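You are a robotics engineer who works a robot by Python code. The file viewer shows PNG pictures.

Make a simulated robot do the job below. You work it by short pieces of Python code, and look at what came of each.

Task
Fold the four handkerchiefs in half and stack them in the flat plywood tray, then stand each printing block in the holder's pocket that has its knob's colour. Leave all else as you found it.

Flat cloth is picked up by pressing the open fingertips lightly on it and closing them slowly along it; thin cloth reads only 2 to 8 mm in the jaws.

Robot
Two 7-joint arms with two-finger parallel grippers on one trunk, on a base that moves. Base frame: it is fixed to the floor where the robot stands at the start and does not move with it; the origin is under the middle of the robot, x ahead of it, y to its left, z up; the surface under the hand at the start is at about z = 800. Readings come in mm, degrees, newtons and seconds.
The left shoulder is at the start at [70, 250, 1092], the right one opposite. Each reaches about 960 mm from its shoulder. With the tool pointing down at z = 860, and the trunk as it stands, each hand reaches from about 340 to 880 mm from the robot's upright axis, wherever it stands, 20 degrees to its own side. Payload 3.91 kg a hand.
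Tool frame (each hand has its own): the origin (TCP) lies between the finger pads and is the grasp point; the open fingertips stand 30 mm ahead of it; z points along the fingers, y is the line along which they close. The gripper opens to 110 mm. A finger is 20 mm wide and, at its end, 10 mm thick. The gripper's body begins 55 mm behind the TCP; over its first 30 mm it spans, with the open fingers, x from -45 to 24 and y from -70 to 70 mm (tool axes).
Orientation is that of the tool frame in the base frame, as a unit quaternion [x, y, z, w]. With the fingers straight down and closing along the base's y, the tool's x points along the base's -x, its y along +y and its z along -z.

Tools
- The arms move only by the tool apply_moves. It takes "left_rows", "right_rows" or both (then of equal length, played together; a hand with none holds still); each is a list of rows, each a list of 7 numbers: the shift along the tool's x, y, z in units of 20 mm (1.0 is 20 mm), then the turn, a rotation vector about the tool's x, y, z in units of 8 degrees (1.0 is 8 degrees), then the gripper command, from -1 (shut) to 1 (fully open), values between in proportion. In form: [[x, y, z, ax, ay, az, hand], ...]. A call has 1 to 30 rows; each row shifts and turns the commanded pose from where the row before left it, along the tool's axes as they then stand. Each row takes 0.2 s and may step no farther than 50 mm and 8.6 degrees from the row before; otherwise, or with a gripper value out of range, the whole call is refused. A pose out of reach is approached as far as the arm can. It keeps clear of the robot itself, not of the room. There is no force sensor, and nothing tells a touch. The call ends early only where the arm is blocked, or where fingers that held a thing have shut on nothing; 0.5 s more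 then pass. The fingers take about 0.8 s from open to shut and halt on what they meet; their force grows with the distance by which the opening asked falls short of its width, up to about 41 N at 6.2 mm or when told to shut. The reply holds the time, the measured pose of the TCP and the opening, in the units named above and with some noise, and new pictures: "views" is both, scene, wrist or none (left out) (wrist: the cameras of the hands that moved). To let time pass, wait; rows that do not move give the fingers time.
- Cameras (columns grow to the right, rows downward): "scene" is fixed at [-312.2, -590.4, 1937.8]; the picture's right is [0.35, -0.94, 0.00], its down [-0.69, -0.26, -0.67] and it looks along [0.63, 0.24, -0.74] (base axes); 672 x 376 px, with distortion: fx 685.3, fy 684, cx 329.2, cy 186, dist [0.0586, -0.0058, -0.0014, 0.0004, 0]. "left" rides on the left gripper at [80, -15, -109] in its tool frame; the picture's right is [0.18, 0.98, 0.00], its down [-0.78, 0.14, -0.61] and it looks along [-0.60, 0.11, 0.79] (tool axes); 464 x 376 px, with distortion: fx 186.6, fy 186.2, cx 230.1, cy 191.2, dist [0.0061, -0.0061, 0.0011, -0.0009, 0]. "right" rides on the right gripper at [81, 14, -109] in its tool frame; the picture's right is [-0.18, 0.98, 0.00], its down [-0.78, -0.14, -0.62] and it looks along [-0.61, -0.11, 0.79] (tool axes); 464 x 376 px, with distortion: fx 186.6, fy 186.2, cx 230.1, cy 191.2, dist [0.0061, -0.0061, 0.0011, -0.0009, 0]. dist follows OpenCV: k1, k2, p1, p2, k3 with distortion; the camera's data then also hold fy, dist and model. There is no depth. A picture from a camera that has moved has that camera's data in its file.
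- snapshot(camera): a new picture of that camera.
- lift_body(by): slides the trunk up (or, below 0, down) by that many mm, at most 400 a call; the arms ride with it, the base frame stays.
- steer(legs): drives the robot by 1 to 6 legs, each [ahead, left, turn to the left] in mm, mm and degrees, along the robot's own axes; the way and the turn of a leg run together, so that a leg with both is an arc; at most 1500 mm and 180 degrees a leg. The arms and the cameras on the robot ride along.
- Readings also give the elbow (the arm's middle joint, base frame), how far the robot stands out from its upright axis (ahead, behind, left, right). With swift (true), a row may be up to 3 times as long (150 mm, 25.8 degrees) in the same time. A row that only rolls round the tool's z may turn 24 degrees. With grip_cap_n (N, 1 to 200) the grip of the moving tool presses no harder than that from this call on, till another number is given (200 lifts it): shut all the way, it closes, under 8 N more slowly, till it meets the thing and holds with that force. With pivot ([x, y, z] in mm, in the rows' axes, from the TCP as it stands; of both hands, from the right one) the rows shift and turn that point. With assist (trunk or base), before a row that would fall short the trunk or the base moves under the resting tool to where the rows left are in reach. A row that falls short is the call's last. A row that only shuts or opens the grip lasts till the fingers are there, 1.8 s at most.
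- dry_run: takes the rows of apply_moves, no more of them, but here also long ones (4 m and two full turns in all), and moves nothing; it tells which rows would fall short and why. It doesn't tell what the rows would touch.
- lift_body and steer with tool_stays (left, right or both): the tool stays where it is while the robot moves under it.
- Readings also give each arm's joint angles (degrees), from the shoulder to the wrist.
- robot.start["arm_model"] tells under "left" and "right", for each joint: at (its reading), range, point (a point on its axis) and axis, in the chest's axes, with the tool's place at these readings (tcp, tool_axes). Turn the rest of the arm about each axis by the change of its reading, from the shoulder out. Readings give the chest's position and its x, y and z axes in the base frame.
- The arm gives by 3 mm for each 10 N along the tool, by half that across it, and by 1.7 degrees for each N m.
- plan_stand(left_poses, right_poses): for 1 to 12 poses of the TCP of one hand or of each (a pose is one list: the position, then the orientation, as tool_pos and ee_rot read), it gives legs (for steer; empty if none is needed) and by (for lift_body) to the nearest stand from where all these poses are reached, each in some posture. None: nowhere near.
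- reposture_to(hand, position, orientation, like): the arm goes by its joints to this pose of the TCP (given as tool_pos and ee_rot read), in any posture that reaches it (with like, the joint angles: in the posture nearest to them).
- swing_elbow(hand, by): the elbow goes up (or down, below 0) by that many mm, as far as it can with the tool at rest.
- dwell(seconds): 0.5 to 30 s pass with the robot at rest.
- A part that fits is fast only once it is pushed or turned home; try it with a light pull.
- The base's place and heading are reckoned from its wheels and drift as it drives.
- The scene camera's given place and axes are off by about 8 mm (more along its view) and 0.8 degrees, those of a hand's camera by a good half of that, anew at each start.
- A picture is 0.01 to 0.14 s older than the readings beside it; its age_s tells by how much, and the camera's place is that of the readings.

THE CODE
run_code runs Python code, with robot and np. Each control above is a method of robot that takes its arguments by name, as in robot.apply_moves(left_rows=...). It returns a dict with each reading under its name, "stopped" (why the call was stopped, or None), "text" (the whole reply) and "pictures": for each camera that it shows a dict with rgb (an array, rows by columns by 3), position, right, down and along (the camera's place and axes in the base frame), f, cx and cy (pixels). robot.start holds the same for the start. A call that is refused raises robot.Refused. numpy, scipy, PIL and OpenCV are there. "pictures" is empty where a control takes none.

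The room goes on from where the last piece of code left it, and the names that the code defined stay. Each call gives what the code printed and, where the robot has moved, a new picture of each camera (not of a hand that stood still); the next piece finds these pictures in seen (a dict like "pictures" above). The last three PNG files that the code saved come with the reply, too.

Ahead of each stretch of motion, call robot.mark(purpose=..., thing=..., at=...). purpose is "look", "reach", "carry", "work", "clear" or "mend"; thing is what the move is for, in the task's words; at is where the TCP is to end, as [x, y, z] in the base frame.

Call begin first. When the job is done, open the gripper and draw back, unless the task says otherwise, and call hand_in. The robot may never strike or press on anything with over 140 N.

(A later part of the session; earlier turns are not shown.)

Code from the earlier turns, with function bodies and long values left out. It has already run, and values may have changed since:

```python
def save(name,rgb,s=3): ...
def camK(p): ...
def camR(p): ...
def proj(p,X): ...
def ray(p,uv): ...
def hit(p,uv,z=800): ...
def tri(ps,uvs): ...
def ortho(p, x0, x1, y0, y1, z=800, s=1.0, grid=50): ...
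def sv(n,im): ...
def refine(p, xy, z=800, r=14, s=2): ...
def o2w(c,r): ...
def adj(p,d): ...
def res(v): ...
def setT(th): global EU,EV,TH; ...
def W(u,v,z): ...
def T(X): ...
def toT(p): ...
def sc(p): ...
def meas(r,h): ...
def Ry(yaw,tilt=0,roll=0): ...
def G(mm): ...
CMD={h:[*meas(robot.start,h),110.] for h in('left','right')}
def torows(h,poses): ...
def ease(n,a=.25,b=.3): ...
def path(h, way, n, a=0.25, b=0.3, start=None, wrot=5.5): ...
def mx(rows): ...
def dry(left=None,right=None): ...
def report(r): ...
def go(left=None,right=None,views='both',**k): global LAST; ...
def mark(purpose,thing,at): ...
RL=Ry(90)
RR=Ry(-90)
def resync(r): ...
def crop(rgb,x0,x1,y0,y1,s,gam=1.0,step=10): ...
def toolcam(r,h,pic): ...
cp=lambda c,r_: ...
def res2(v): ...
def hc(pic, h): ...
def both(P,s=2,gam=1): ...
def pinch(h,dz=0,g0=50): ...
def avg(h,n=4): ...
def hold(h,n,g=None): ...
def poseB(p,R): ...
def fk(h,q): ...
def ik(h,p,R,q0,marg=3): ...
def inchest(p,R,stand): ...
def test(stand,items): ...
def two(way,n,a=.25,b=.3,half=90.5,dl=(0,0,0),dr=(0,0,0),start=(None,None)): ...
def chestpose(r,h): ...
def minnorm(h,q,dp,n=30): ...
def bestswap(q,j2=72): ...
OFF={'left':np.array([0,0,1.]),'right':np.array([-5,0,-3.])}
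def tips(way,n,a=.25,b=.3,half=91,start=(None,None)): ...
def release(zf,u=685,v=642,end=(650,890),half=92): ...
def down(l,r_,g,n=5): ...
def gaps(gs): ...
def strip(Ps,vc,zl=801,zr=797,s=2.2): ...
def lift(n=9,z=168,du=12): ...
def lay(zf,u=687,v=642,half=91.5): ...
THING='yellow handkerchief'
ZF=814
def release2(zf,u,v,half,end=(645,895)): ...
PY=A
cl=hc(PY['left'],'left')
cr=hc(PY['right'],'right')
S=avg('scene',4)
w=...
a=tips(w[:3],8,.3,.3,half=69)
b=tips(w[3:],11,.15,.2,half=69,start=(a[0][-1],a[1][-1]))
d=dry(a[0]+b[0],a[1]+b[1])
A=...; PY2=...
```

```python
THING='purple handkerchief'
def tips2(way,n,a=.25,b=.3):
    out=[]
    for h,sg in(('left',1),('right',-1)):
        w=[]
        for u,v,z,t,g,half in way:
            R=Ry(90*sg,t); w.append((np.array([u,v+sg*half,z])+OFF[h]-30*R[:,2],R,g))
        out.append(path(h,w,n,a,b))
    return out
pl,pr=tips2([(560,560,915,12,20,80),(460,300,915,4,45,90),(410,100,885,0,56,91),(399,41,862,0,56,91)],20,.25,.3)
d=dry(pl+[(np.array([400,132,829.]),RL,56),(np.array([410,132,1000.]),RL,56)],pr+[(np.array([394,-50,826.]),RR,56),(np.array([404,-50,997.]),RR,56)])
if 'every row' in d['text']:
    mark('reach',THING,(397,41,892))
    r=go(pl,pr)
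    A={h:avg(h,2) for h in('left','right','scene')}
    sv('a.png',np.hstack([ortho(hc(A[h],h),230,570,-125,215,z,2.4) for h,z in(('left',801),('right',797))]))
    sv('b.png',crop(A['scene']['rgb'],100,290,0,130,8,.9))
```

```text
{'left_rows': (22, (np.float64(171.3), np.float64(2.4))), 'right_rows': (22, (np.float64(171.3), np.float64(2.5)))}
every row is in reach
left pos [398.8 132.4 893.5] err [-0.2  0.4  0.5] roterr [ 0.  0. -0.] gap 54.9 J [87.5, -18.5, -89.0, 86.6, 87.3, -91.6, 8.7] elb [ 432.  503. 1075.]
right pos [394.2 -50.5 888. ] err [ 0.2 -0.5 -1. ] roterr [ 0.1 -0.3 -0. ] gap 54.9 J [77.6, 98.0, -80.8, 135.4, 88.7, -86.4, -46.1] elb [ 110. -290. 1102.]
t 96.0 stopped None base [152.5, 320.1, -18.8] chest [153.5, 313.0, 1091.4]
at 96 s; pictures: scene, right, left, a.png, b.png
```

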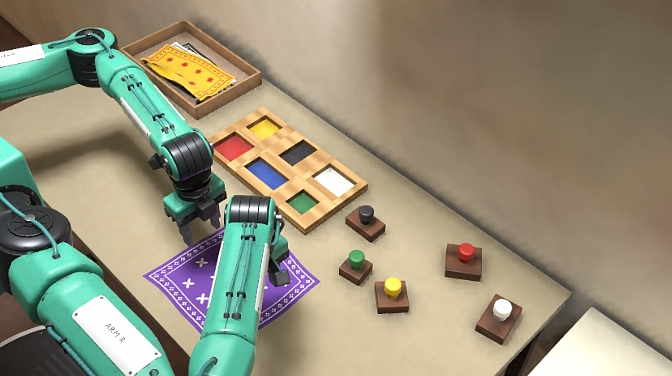

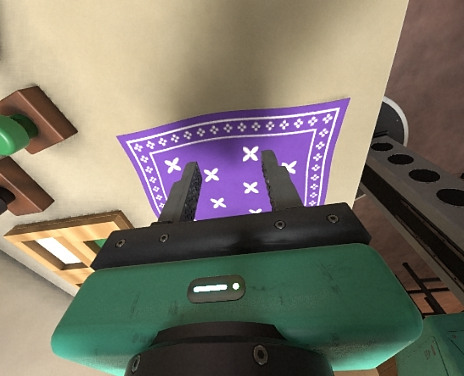

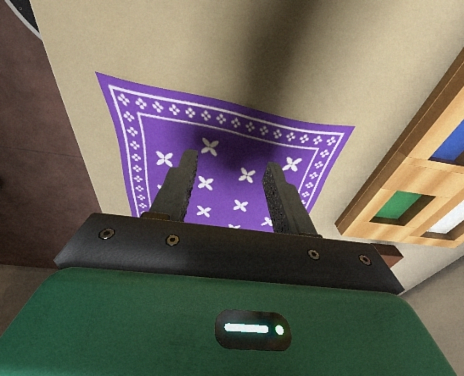

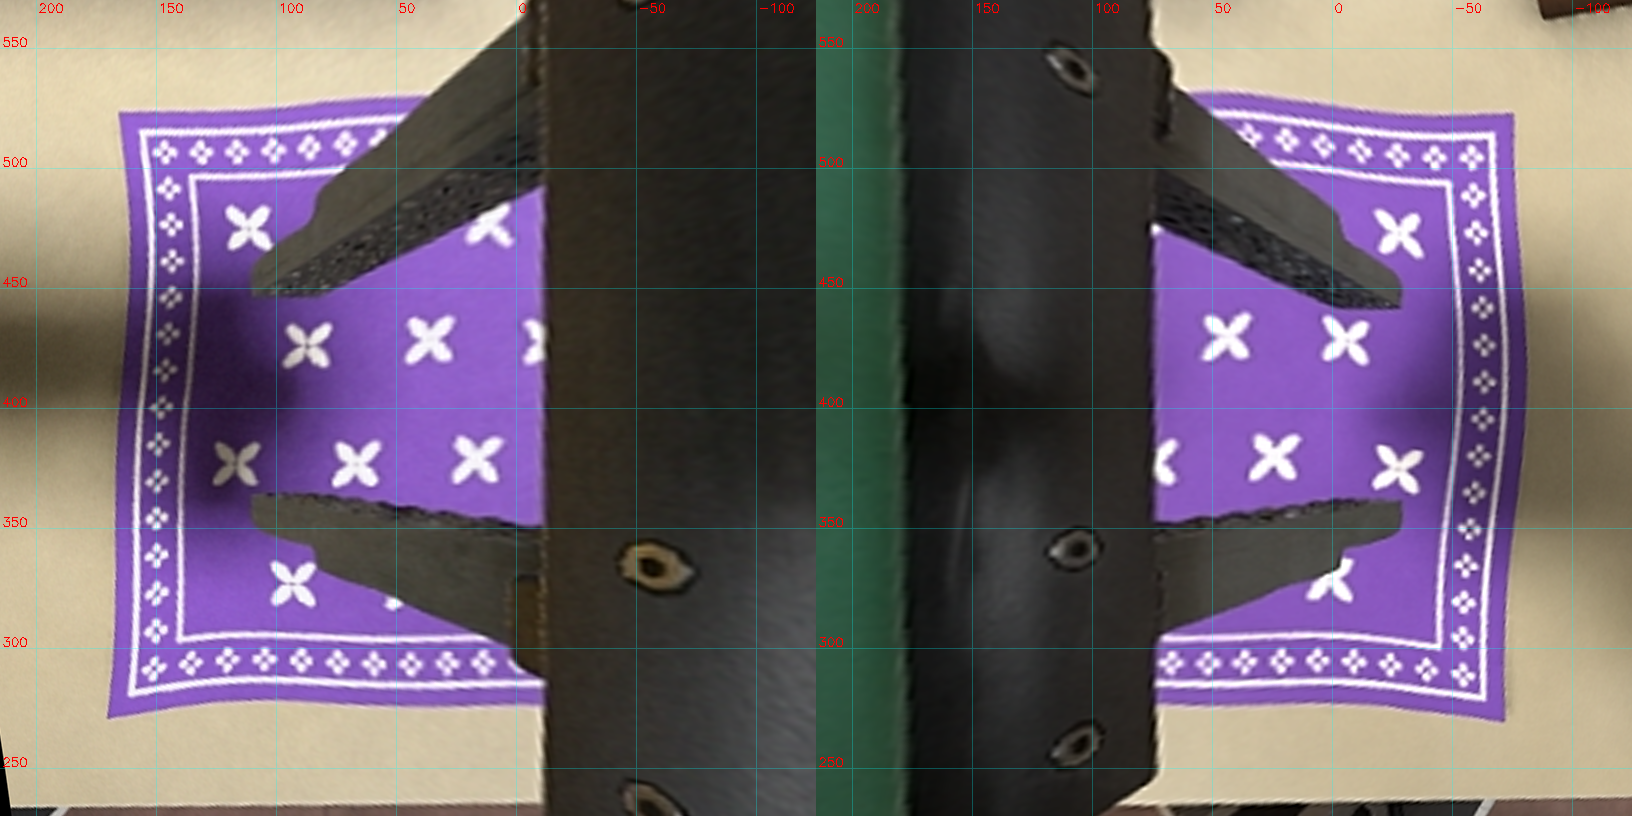

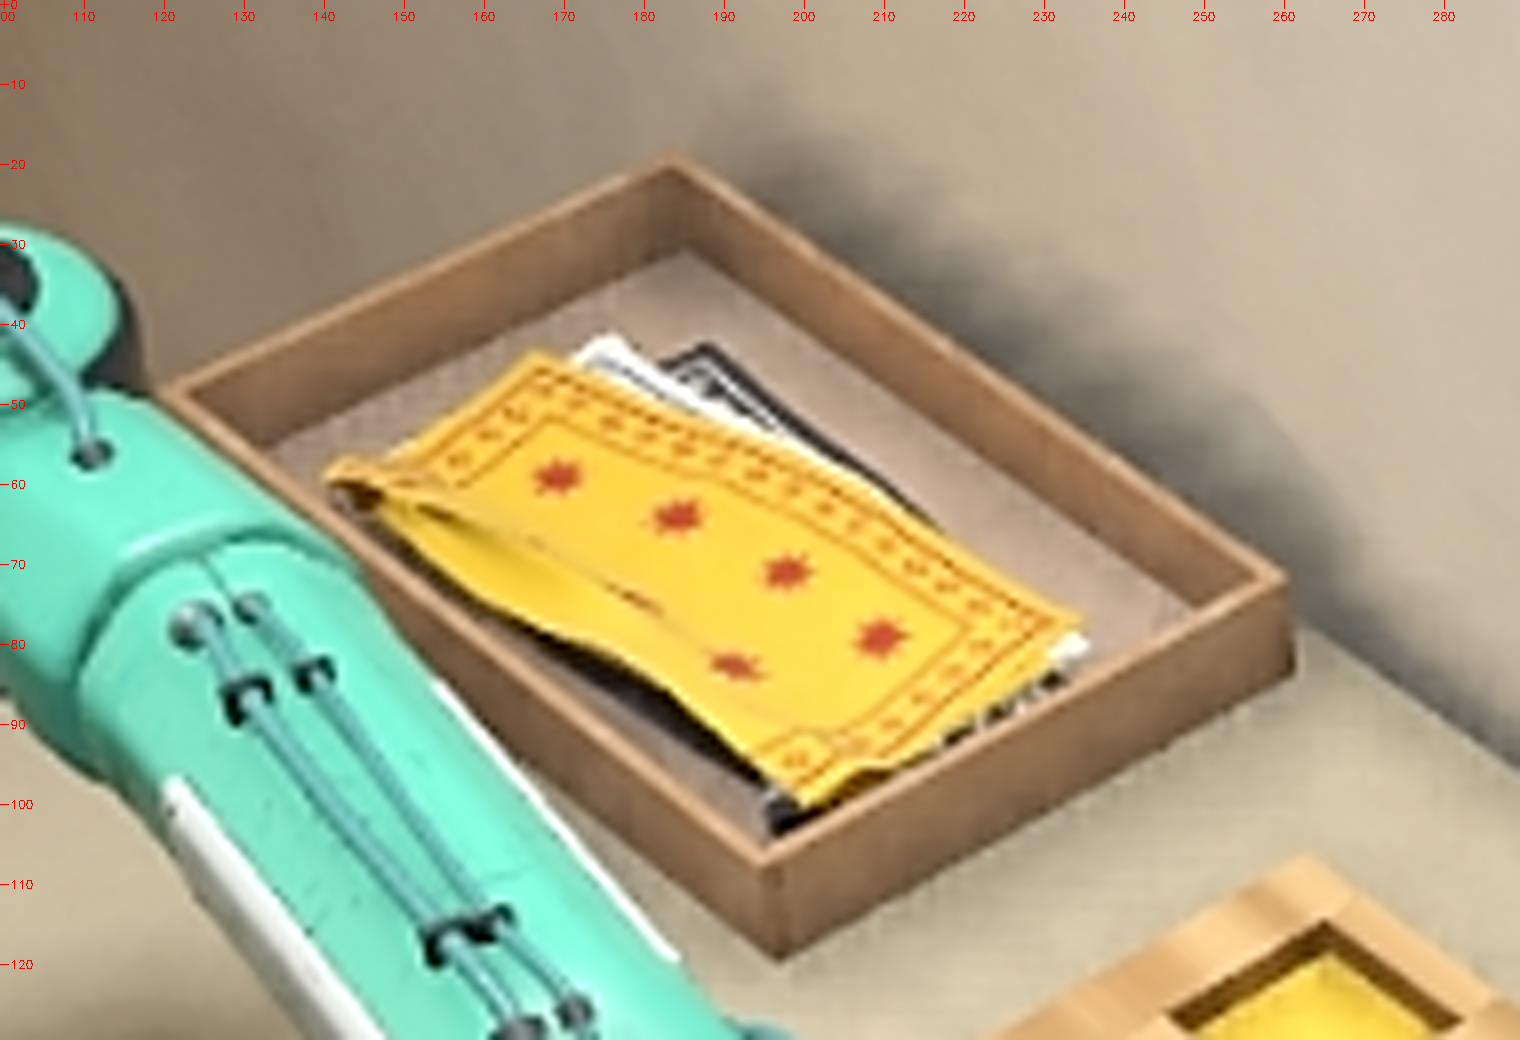

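```python
r=down((400.7,133,829.0),(399.0,-47.5,827.0),40); Pb=r['pictures']
lag=[meas(r,h)[0][2]-CMD[h][0][2] for h in('left','right')]; print(lag)
if min(lag)>2.5:
    mark('work',THING,(399,42,831))
    r=go(*gaps([33,26,19,13,0])); Pc=r['pictures']
    sv('a.png',strip((Pb,Pc),42,s=3))
```

```text
left pos [401.5 133.5 833.8] err [0.8 0.5 4.8] roterr [ 0.1  0.1 -0. ] gap 39.9 J [83.2, -18.4, -94.6, 85.2, 83.8, -86.9, 7.7] elb [ 430.  504. 1047.]
right pos [399.2 -47.9 830.6] err [ 0.2 -0.4  3.6] roterr [ 0.2 -0.1 -0. ] gap 39.8 J [71.9, 95.5, -86.3, 133.3, 81.2, -78.2, -45.0] elb [ 127. -289. 1099.]
t 97.3 stopped None base [152.5, 320.1, -18.8] chest [152.7, 314.6, 1092.1]
[np.float64(4.799999999999841), np.float64(3.6000000000000227)]
left pos [401.8 132.9 834. ] err [ 1.1 -0.1  5. ] roterr [ 0.1  0.2 -0. ] gap 26.9 J [83.3, -18.4, -94.5, 85.2, 83.9, -87.1, 7.8] elb [ 429.  503. 1046.]
right pos [398.3 -47.6 830.7] err [-0.7 -0.1  3.7] roterr [0.2 0.3 0.3] gap 26.4 J [71.9, 95.5, -86.0, 133.4, 81.7, -78.7, -45.1] elb [ 127. -289. 1098.]
t 98.8 stopped stopped in row 2 (right hand): the held thing left the tool; the commanded pose is now the measured one base [152.6, 320.2, -18.8] chest [153.2, 313.7, 1091.0]
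time_s: 98.8
left_tool_pos: [420.3, -49.4, 834.0]
left_ee_rot: [0.843, 0.537, 0.0, -0.002]
left_finger_gap: 26.9
left_joint angles: [83.3, -18.4, -94.5, 85.2, 83.9, -87.1, 7.8]
left_elbow: [601.9, 274.8, 1045.8]
right_tool_pos: [340.9, -211.5, 830.7]
right_ee_rot: [-0.539, 0.842, 0.003, 0.0]
right_finger_gap: 26.4
right_joint angles: [71.9, 95.5, -86.0, 133.4, 81.7, -78.7, -45.1]
right_elbow: [-7.1, -316.0, 1097.9]
left joints allow a turn about the tool's z of: [180.0, -170.0]
right joints allow a turn about the tool's z of: [210.0, -120.0]
trunk travel left (down, up): [-527.0, 413.0]
robot x, y, heading: [152.6, 320.2, -18.8]
stands out: [510.0, 290.0, 320.0, 720.0]
chest position: [153.2, 313.7, 1091.0]
chest axes: [[0.9472, -0.3207, -0.002], [0.3208, 0.9472, 0.0022], [0.0012, -0.0027, 1.0]]
stopped in row 2 (right hand): the held thing left the tool; the commanded pose is now the measured one
at 99 s; pictures: scene, right, left, a.png
```

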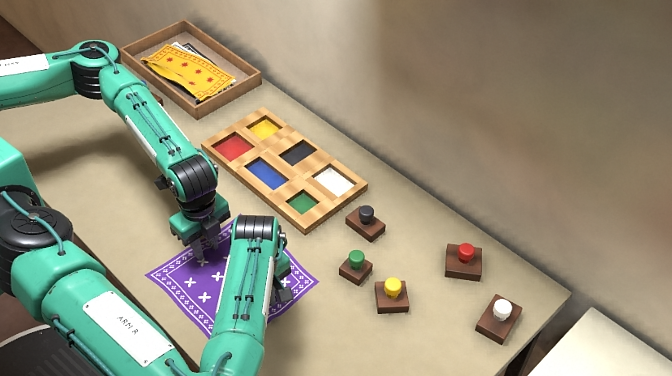

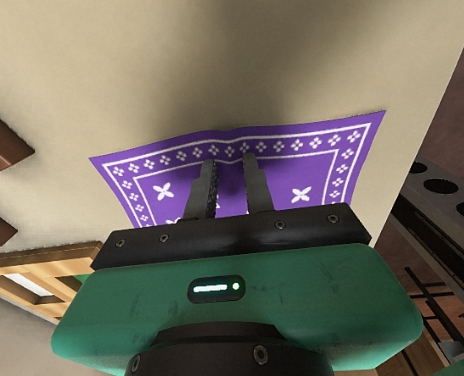

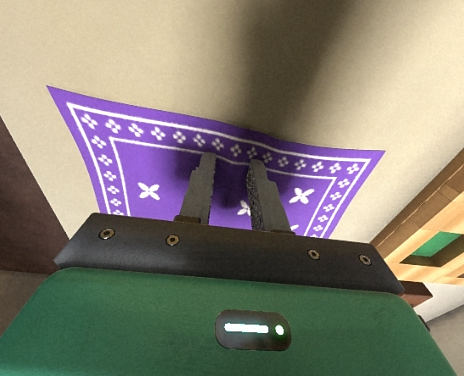

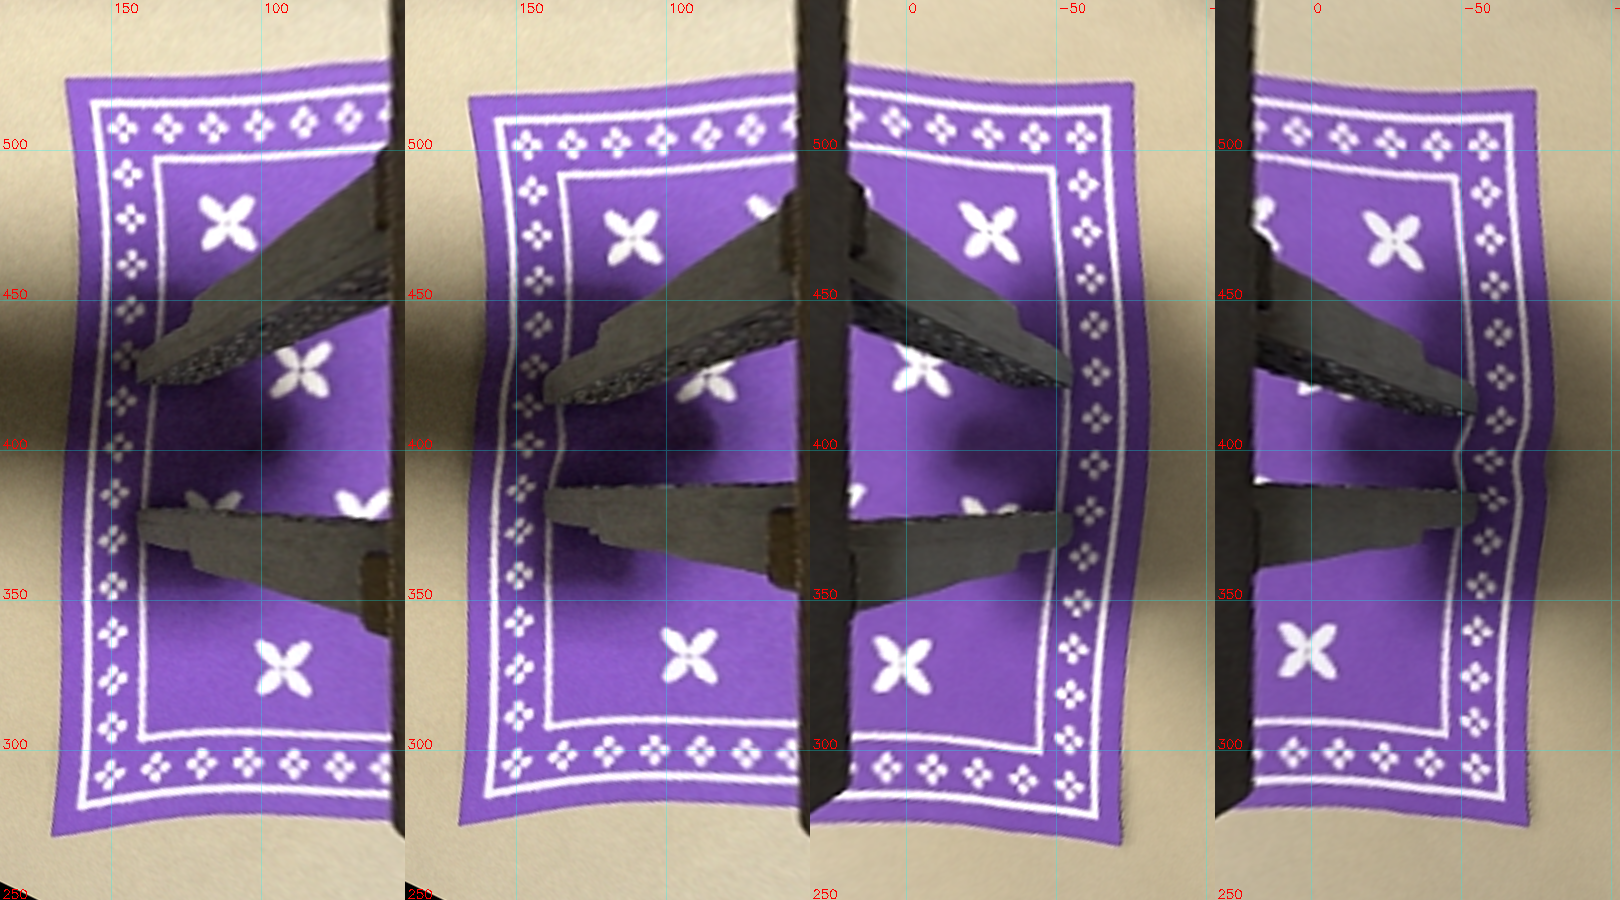

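```python
resync(r)
pl=[(CMD['left'][0]+[0,0,-4.5],RL,g) for g in(26,20,13,0)]; pr=[(CMD['right'][0]+[0,0,-4.5],RR,g) for g in(26,20,13,0)]
r=go(pl,pr); Pc2=r['pictures']
sv('a.png',strip((Pc,Pc2),42,s=3))
```

```text
left pos [400.9 133.1 833.9] err [-0.9  0.2  4.4] roterr [-0.2 -0.   0.1] gap 1.8 J [83.1, -18.4, -94.5, 85.3, 83.5, -86.9, 7.9] elb [ 430.  504. 1045.]
right pos [398.3 -47.2 830.7] err [-0.1  0.4  4.5] roterr [-0.2 -0.3 -0.3] gap 3.4 J [71.6, 95.4, -86.0, 133.6, 80.8, -78.5, -44.2] elb [ 128. -289. 1099.]
t 104.9 stopped None base [152.5, 320.1, -18.8] chest [152.5, 314.8, 1091.6]
at 105 s; pictures: scene, right, left, a.png
```

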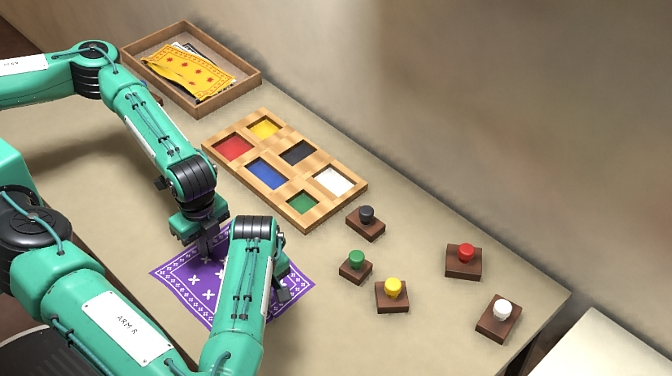

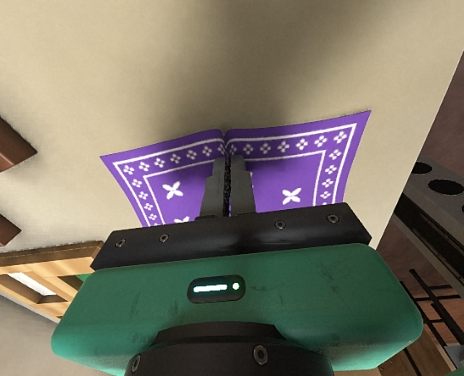

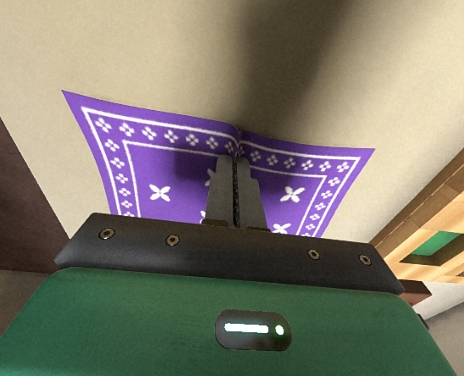

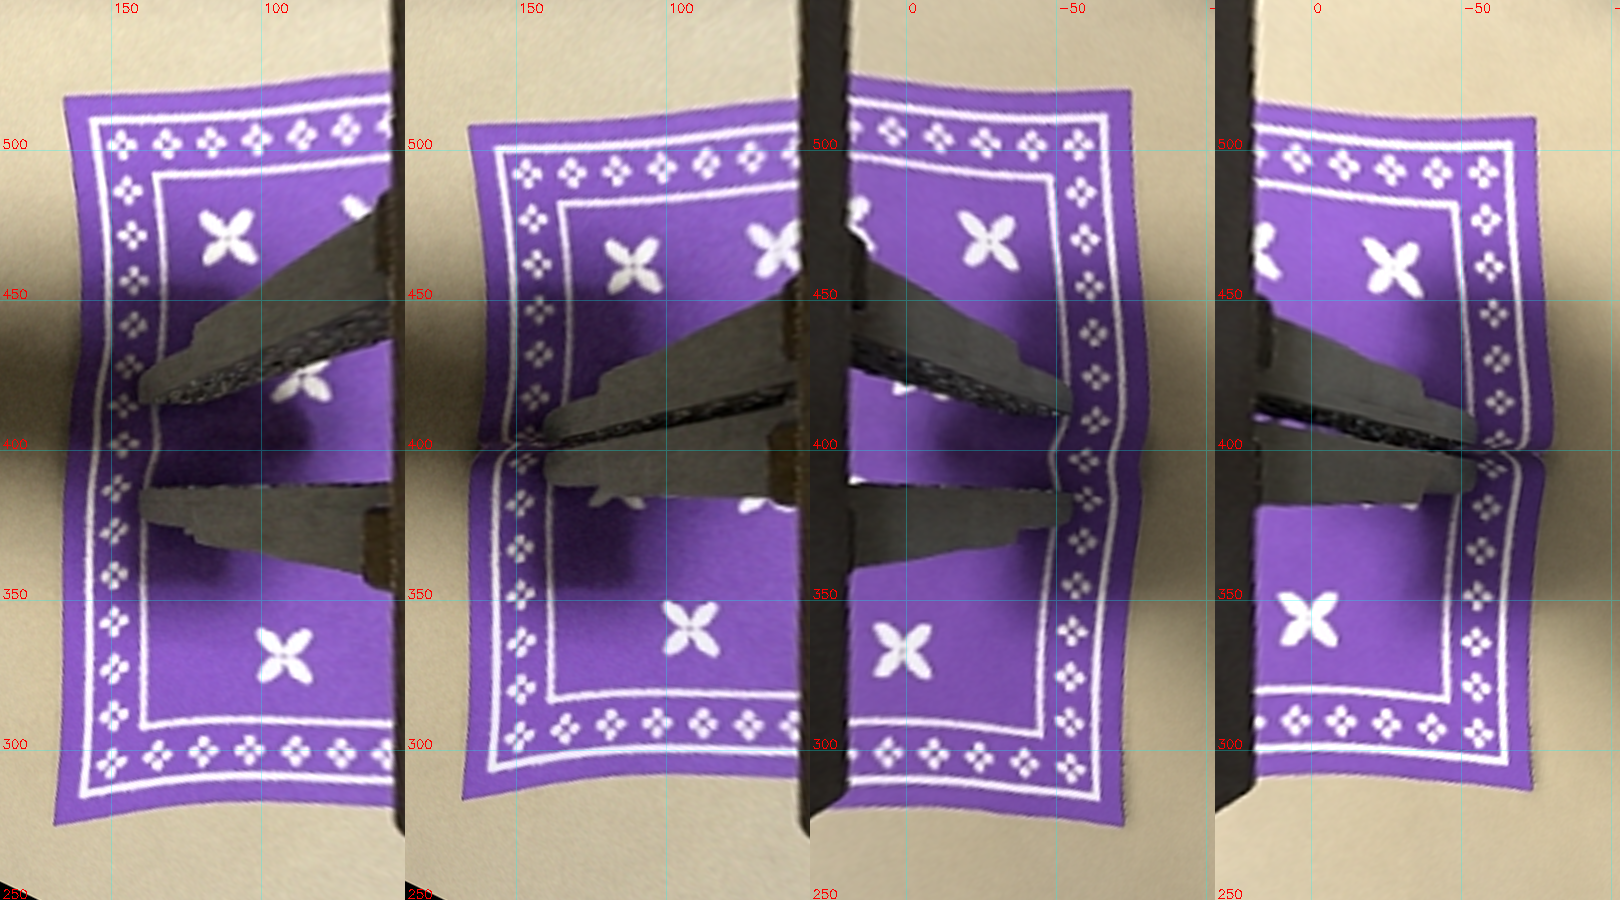

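```python
ZF=818
l1,r1=lift(8,165,10)
l2,r2=tips([(440,140,990,3,0),(520,380,1000,9,0),(620,570,1005,16,0),(725,632,992,21,0),(797,641,ZF+142,24,0)],22,0,.35,half=91,start=(l1[-1],r1[-1]))
d=dry(l1+l2,r1+r2)
if 'every row' in d['text']:
    mark('carry',THING,(785,641,986))
    r=go(l1+l2,r1+r2)
    A={h:avg(h,2) for h in('left','right','scene')}
    sv('a.png',both(A,2,.9)); sv('b.png',crop(A['scene']['rgb'],100,290,0,130,8,.9))
```

```text
{'left_rows': (30, (np.float64(42.6), np.float64(1.6))), 'right_rows': (30, (np.float64(42.5), np.float64(1.6)))}
every row is in reach
left pos [784.5 734.  985.3] err [-0.3  2.  -3.1] roterr [-0.5 -0.  -0.2] gap 1.8 J [89.7, 35.1, -77.4, 64.9, 75.3, -78.5, -67.0] elb [ 360.  857. 1094.]
right pos [780.9 553.3 984.4] err [ 1.1  3.3 -0. ] roterr [-0.  -0.1  0.1] gap 1.8 J [95.6, -12.9, -87.9, 35.7, 72.5, -80.8, -34.3] elb [ 470.  260. 1130.]
t 111.4 stopped None base [152.5, 320.1, -18.8] chest [157.7, 316.5, 1091.2]
at 112 s; pictures: scene, right, left, a.png, b.png
```

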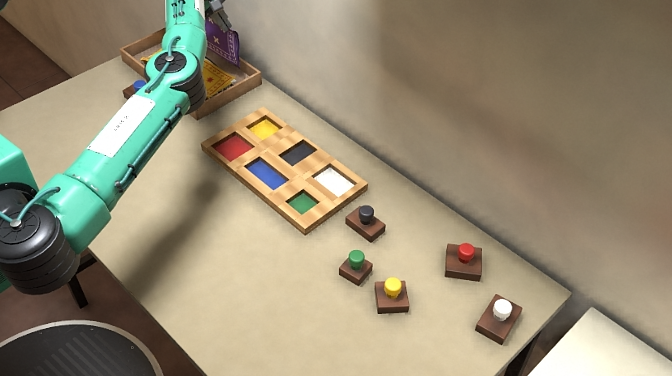

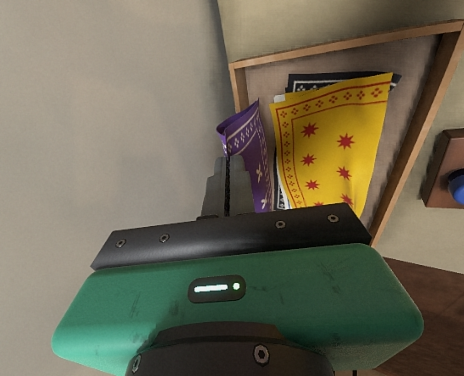

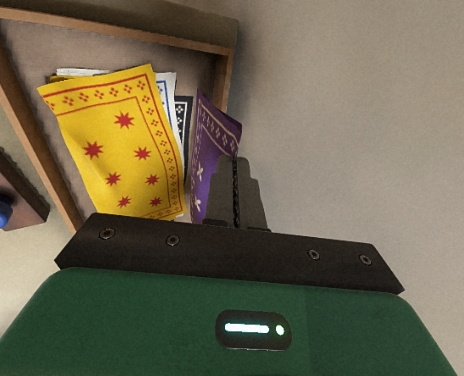

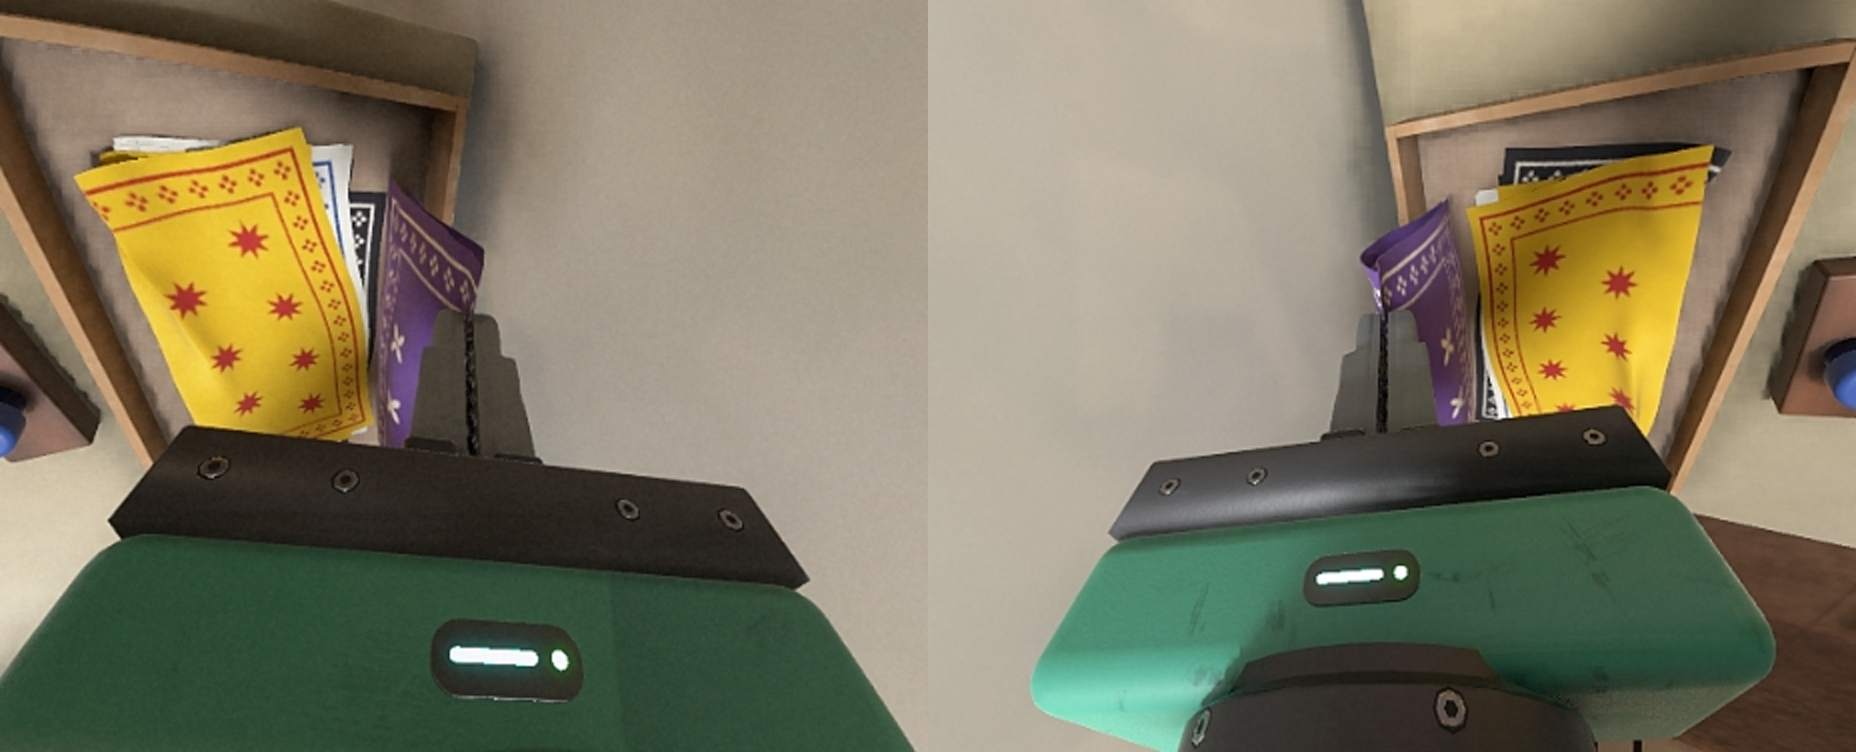

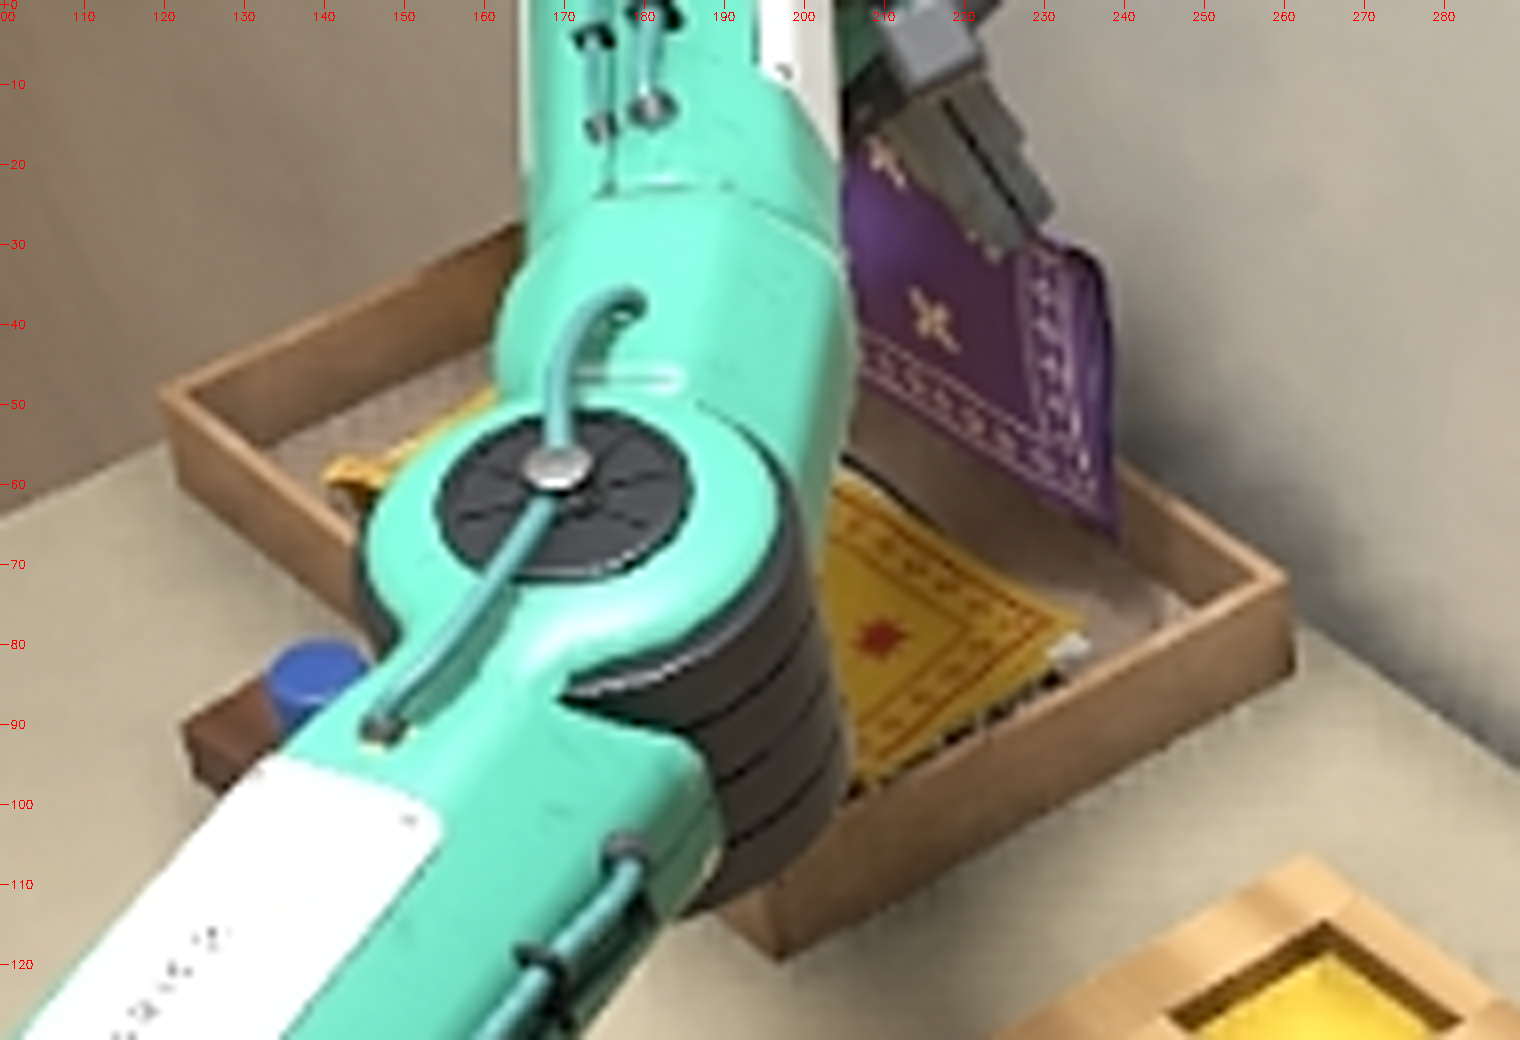

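```python
c1=hc(PY2['right'],'right'); c2=hc(A['right'],'right')
for nm,a,b in(('row2 R',(209.2,136.7),(345.3,141.3)),('row1 R',(178.7,126),(309.3,130)),('fold R',(214.3,60.8),(393,72.3)),('mark7',(207.5,83.5),(376.5,92))):
    X,e=tri([c1,c2],[a,b]); print(nm,X-OFF['right'],np.round(e,1))
c1=hc(PY2['left'],'left'); c2=hc(A['left'],'left')
for nm,a,b in(('row1 L',(261.7,143),(124,120)),('corner',(304,90.5),(151,63.5)),('fold L',(220.5,117),(37,87.7)),('mark6',(236.5,127.5),(68,100)),('mark7',(225,132),(51,106))):
    X,e=tri([c1,c2],[a,b]); print(nm,X-OFF['left'],np.round(e,1))
cl=hc(A['left'],'left'); cr=hc(A['right'],'right'); cr['position']=cr['position']-np.array([-5,8,-4]); 
for nm,a,b in(('row2 M',(113.2,178.7),(344,173)),('row2 R',(124,201.3),(345.3,141.3)),('row2 L',(93.2,149.3),(346.5,200))):
    X,e=tri([cl,cr],[a,b]); print(nm,X,np.round(e,1))
sv('b.png',np.hstack([ortho(hc(A[h],h),600,870,460,830,z,2.4) for h,z in(('left',813),('right',809))]))
```

```text
row2 R [701.34 597.15 812.83] [0.3 0.3]
row1 R [748.01 583.58 806.39] [0.5 0.5]
fold R [672.31 519.4  816.46] [0.6 0.6]
mark7 [682.67 536.47 820.6 ] [0.2 0.2]
row1 L [719.61 715.71 809.69] [0.4 0.4]
corner [755.3  780.08 810.25] [1.4 1.4]
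fold L [653.39 749.29 823.29] [0.7 0.7]
mark6 [673.5  739.26 822.4 ] [0.4 0.4]
mark7 [659.49 734.7  826.28] [1.1 1.1]
row2 M [694.52 636.14 819.75] [0.5 0.5]
row2 R [700.81 588.61 815.91] [0.7 0.7]
row2 L [682.77 683.76 823.2 ] [0.8 0.8]
at 112 s; pictures: b.png
```

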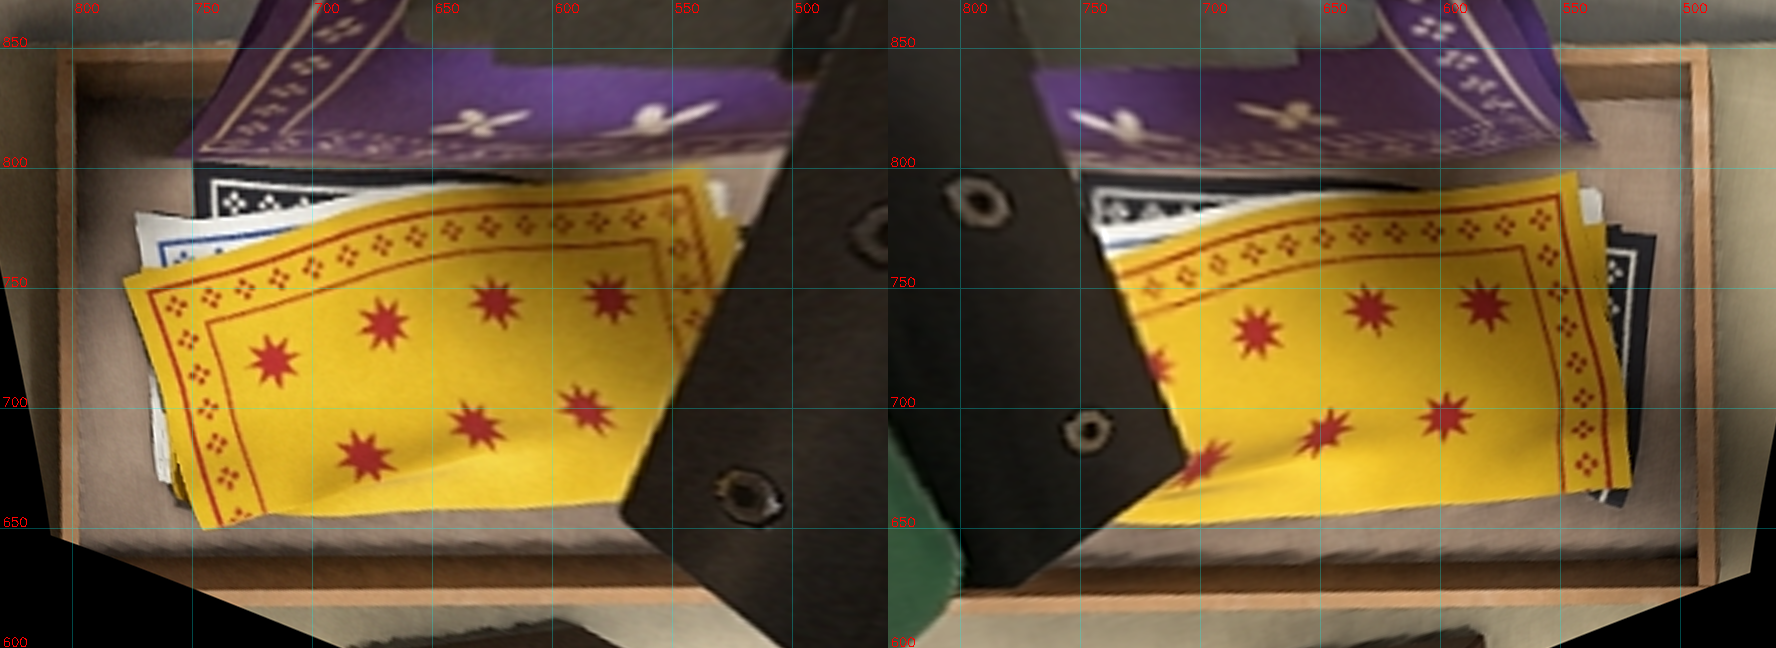

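```python
mark('carry',THING,(664,640,866))
pl,pr=tips([(792,640,922,24,0),(769,640,900,25,0),(727,640,866,28,0),(679,640,841,32,0)],14,.2,.3,half=91.5)
pl=[(p+[0,-1,2],R,g) for p,R,g in pl]; pr=[(p+[0,-2,0],R,g) for p,R,g in pr]
d=dry(pl,pr)
if 'every row' in d['text']:
    r=go(pl,pr)
    A={h:avg(h,2) for h in('left','right')}
    sv('a.png',both(A,2,.9))
```

```text
{'left_rows': (14, (np.float64(17.1), np.float64(1.1))), 'right_rows': (14, (np.float64(17.1), np.float64(1.1)))}
every row is in reach
left pos [663.2 732.  866.3] err [ 0.1  1.5 -3.1] roterr [-0.3 -0.  -0.1] gap 1.8 J [77.0, 54.0, -81.4, 99.1, 60.9, -64.4, -46.8] elb [ 256.  945. 1038.]
right pos [659.6 549.1 863. ] err [ 1.5  2.6 -0.4] roterr [-0.2 -0.1 -0.1] gap 1.8 J [88.3, -1.7, -97.7, 75.5, 57.6, -80.1, -1.1] elb [ 494.  186. 1077.]
t 115.5 stopped None base [152.5, 320.1, -18.8] chest [157.1, 317.0, 1091.4]
at 116 s; pictures: scene, right, left, a.png
```

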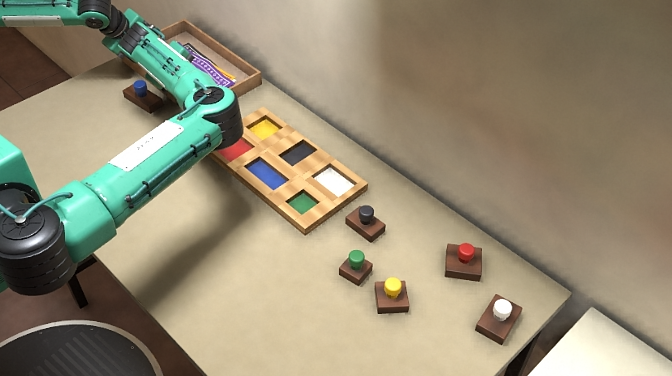

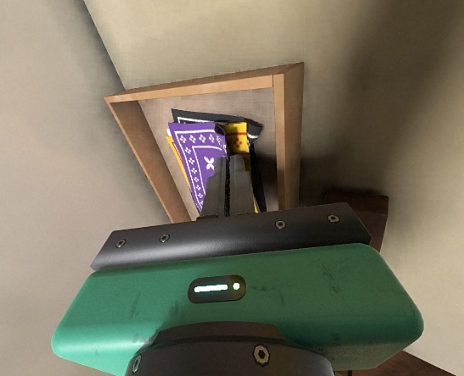

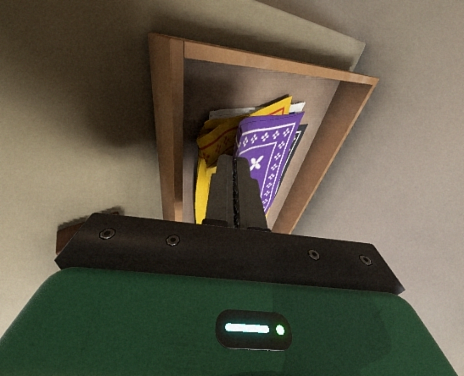

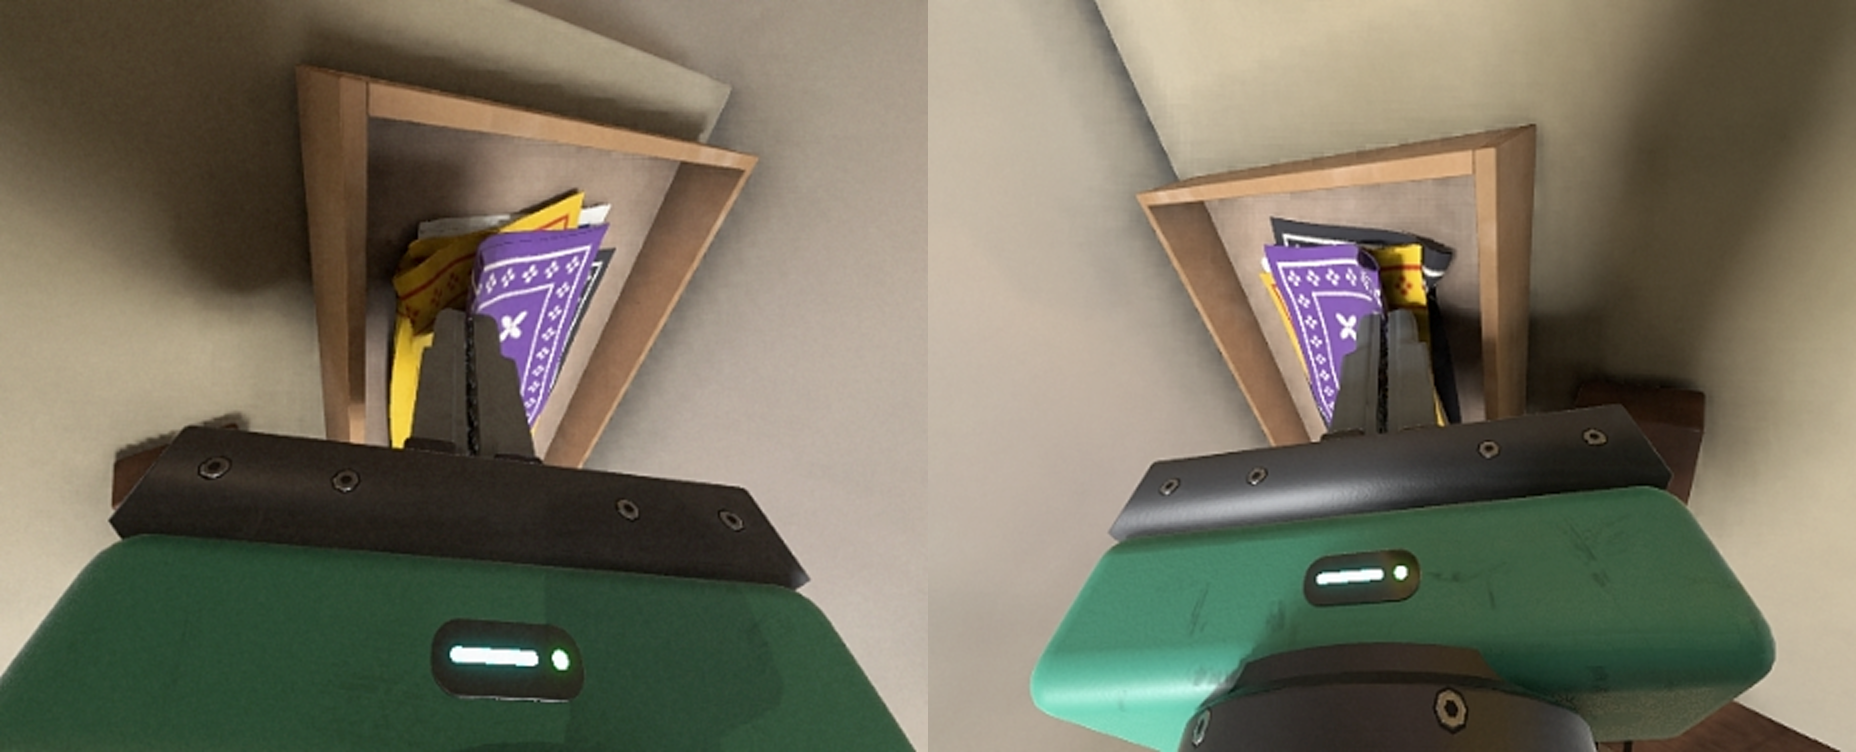

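```python
mark('clear',THING,(622,640,918))
a=tips([(676,640,842,32,17)],2,0,0,half=91.5)
b=tips([(660,640,852,32,18),(638,640,890,24,28)],6,.3,.3,half=91.5,start=(a[0][-1],a[1][-1]))
pl=[(p+[0,-1,2],R,g) for p,R,g in a[0]+b[0]]; pr=[(p+[0,-2,0],R,g) for p,R,g in a[1]+b[1]]
r=go(pl,pr)
A={h:avg(h,3) for h in('left','right')}; PP=A
sv('a.png',np.hstack([crop(A['left']['rgb'],200,330,90,230,7,.9),crop(A['right']['rgb'],140,270,90,230,7,.9)]))
sv('b.png',np.hstack([ortho(hc(A[h],h),530,870,460,830,z,2.4) for h,z in(('left',816),('right',812))]))
```

```text
left pos [625.1 730.2 917.2] err [-0.7 -0.3 -3.2] roterr [-0.2 -0.1 -0.2] gap 28.5 J [83.0, 55.9, -80.4, 102.9, 71.3, -75.9, -48.6] elb [ 248.  952. 1065.]
right pos [622.3 545.4 912.5] err [ 1.5 -1.1 -1.9] roterr [-0.2 -0.3 -0.3] gap 26.5 J [91.7, -0.4, -92.5, 79.7, 67.6, -86.7, -2.3] elb [ 496.  177. 1102.]
t 118.2 stopped None base [152.5, 320.2, -18.8] chest [157.0, 316.8, 1090.9]
at 118 s; pictures: scene, right, left, a.png, b.png
```

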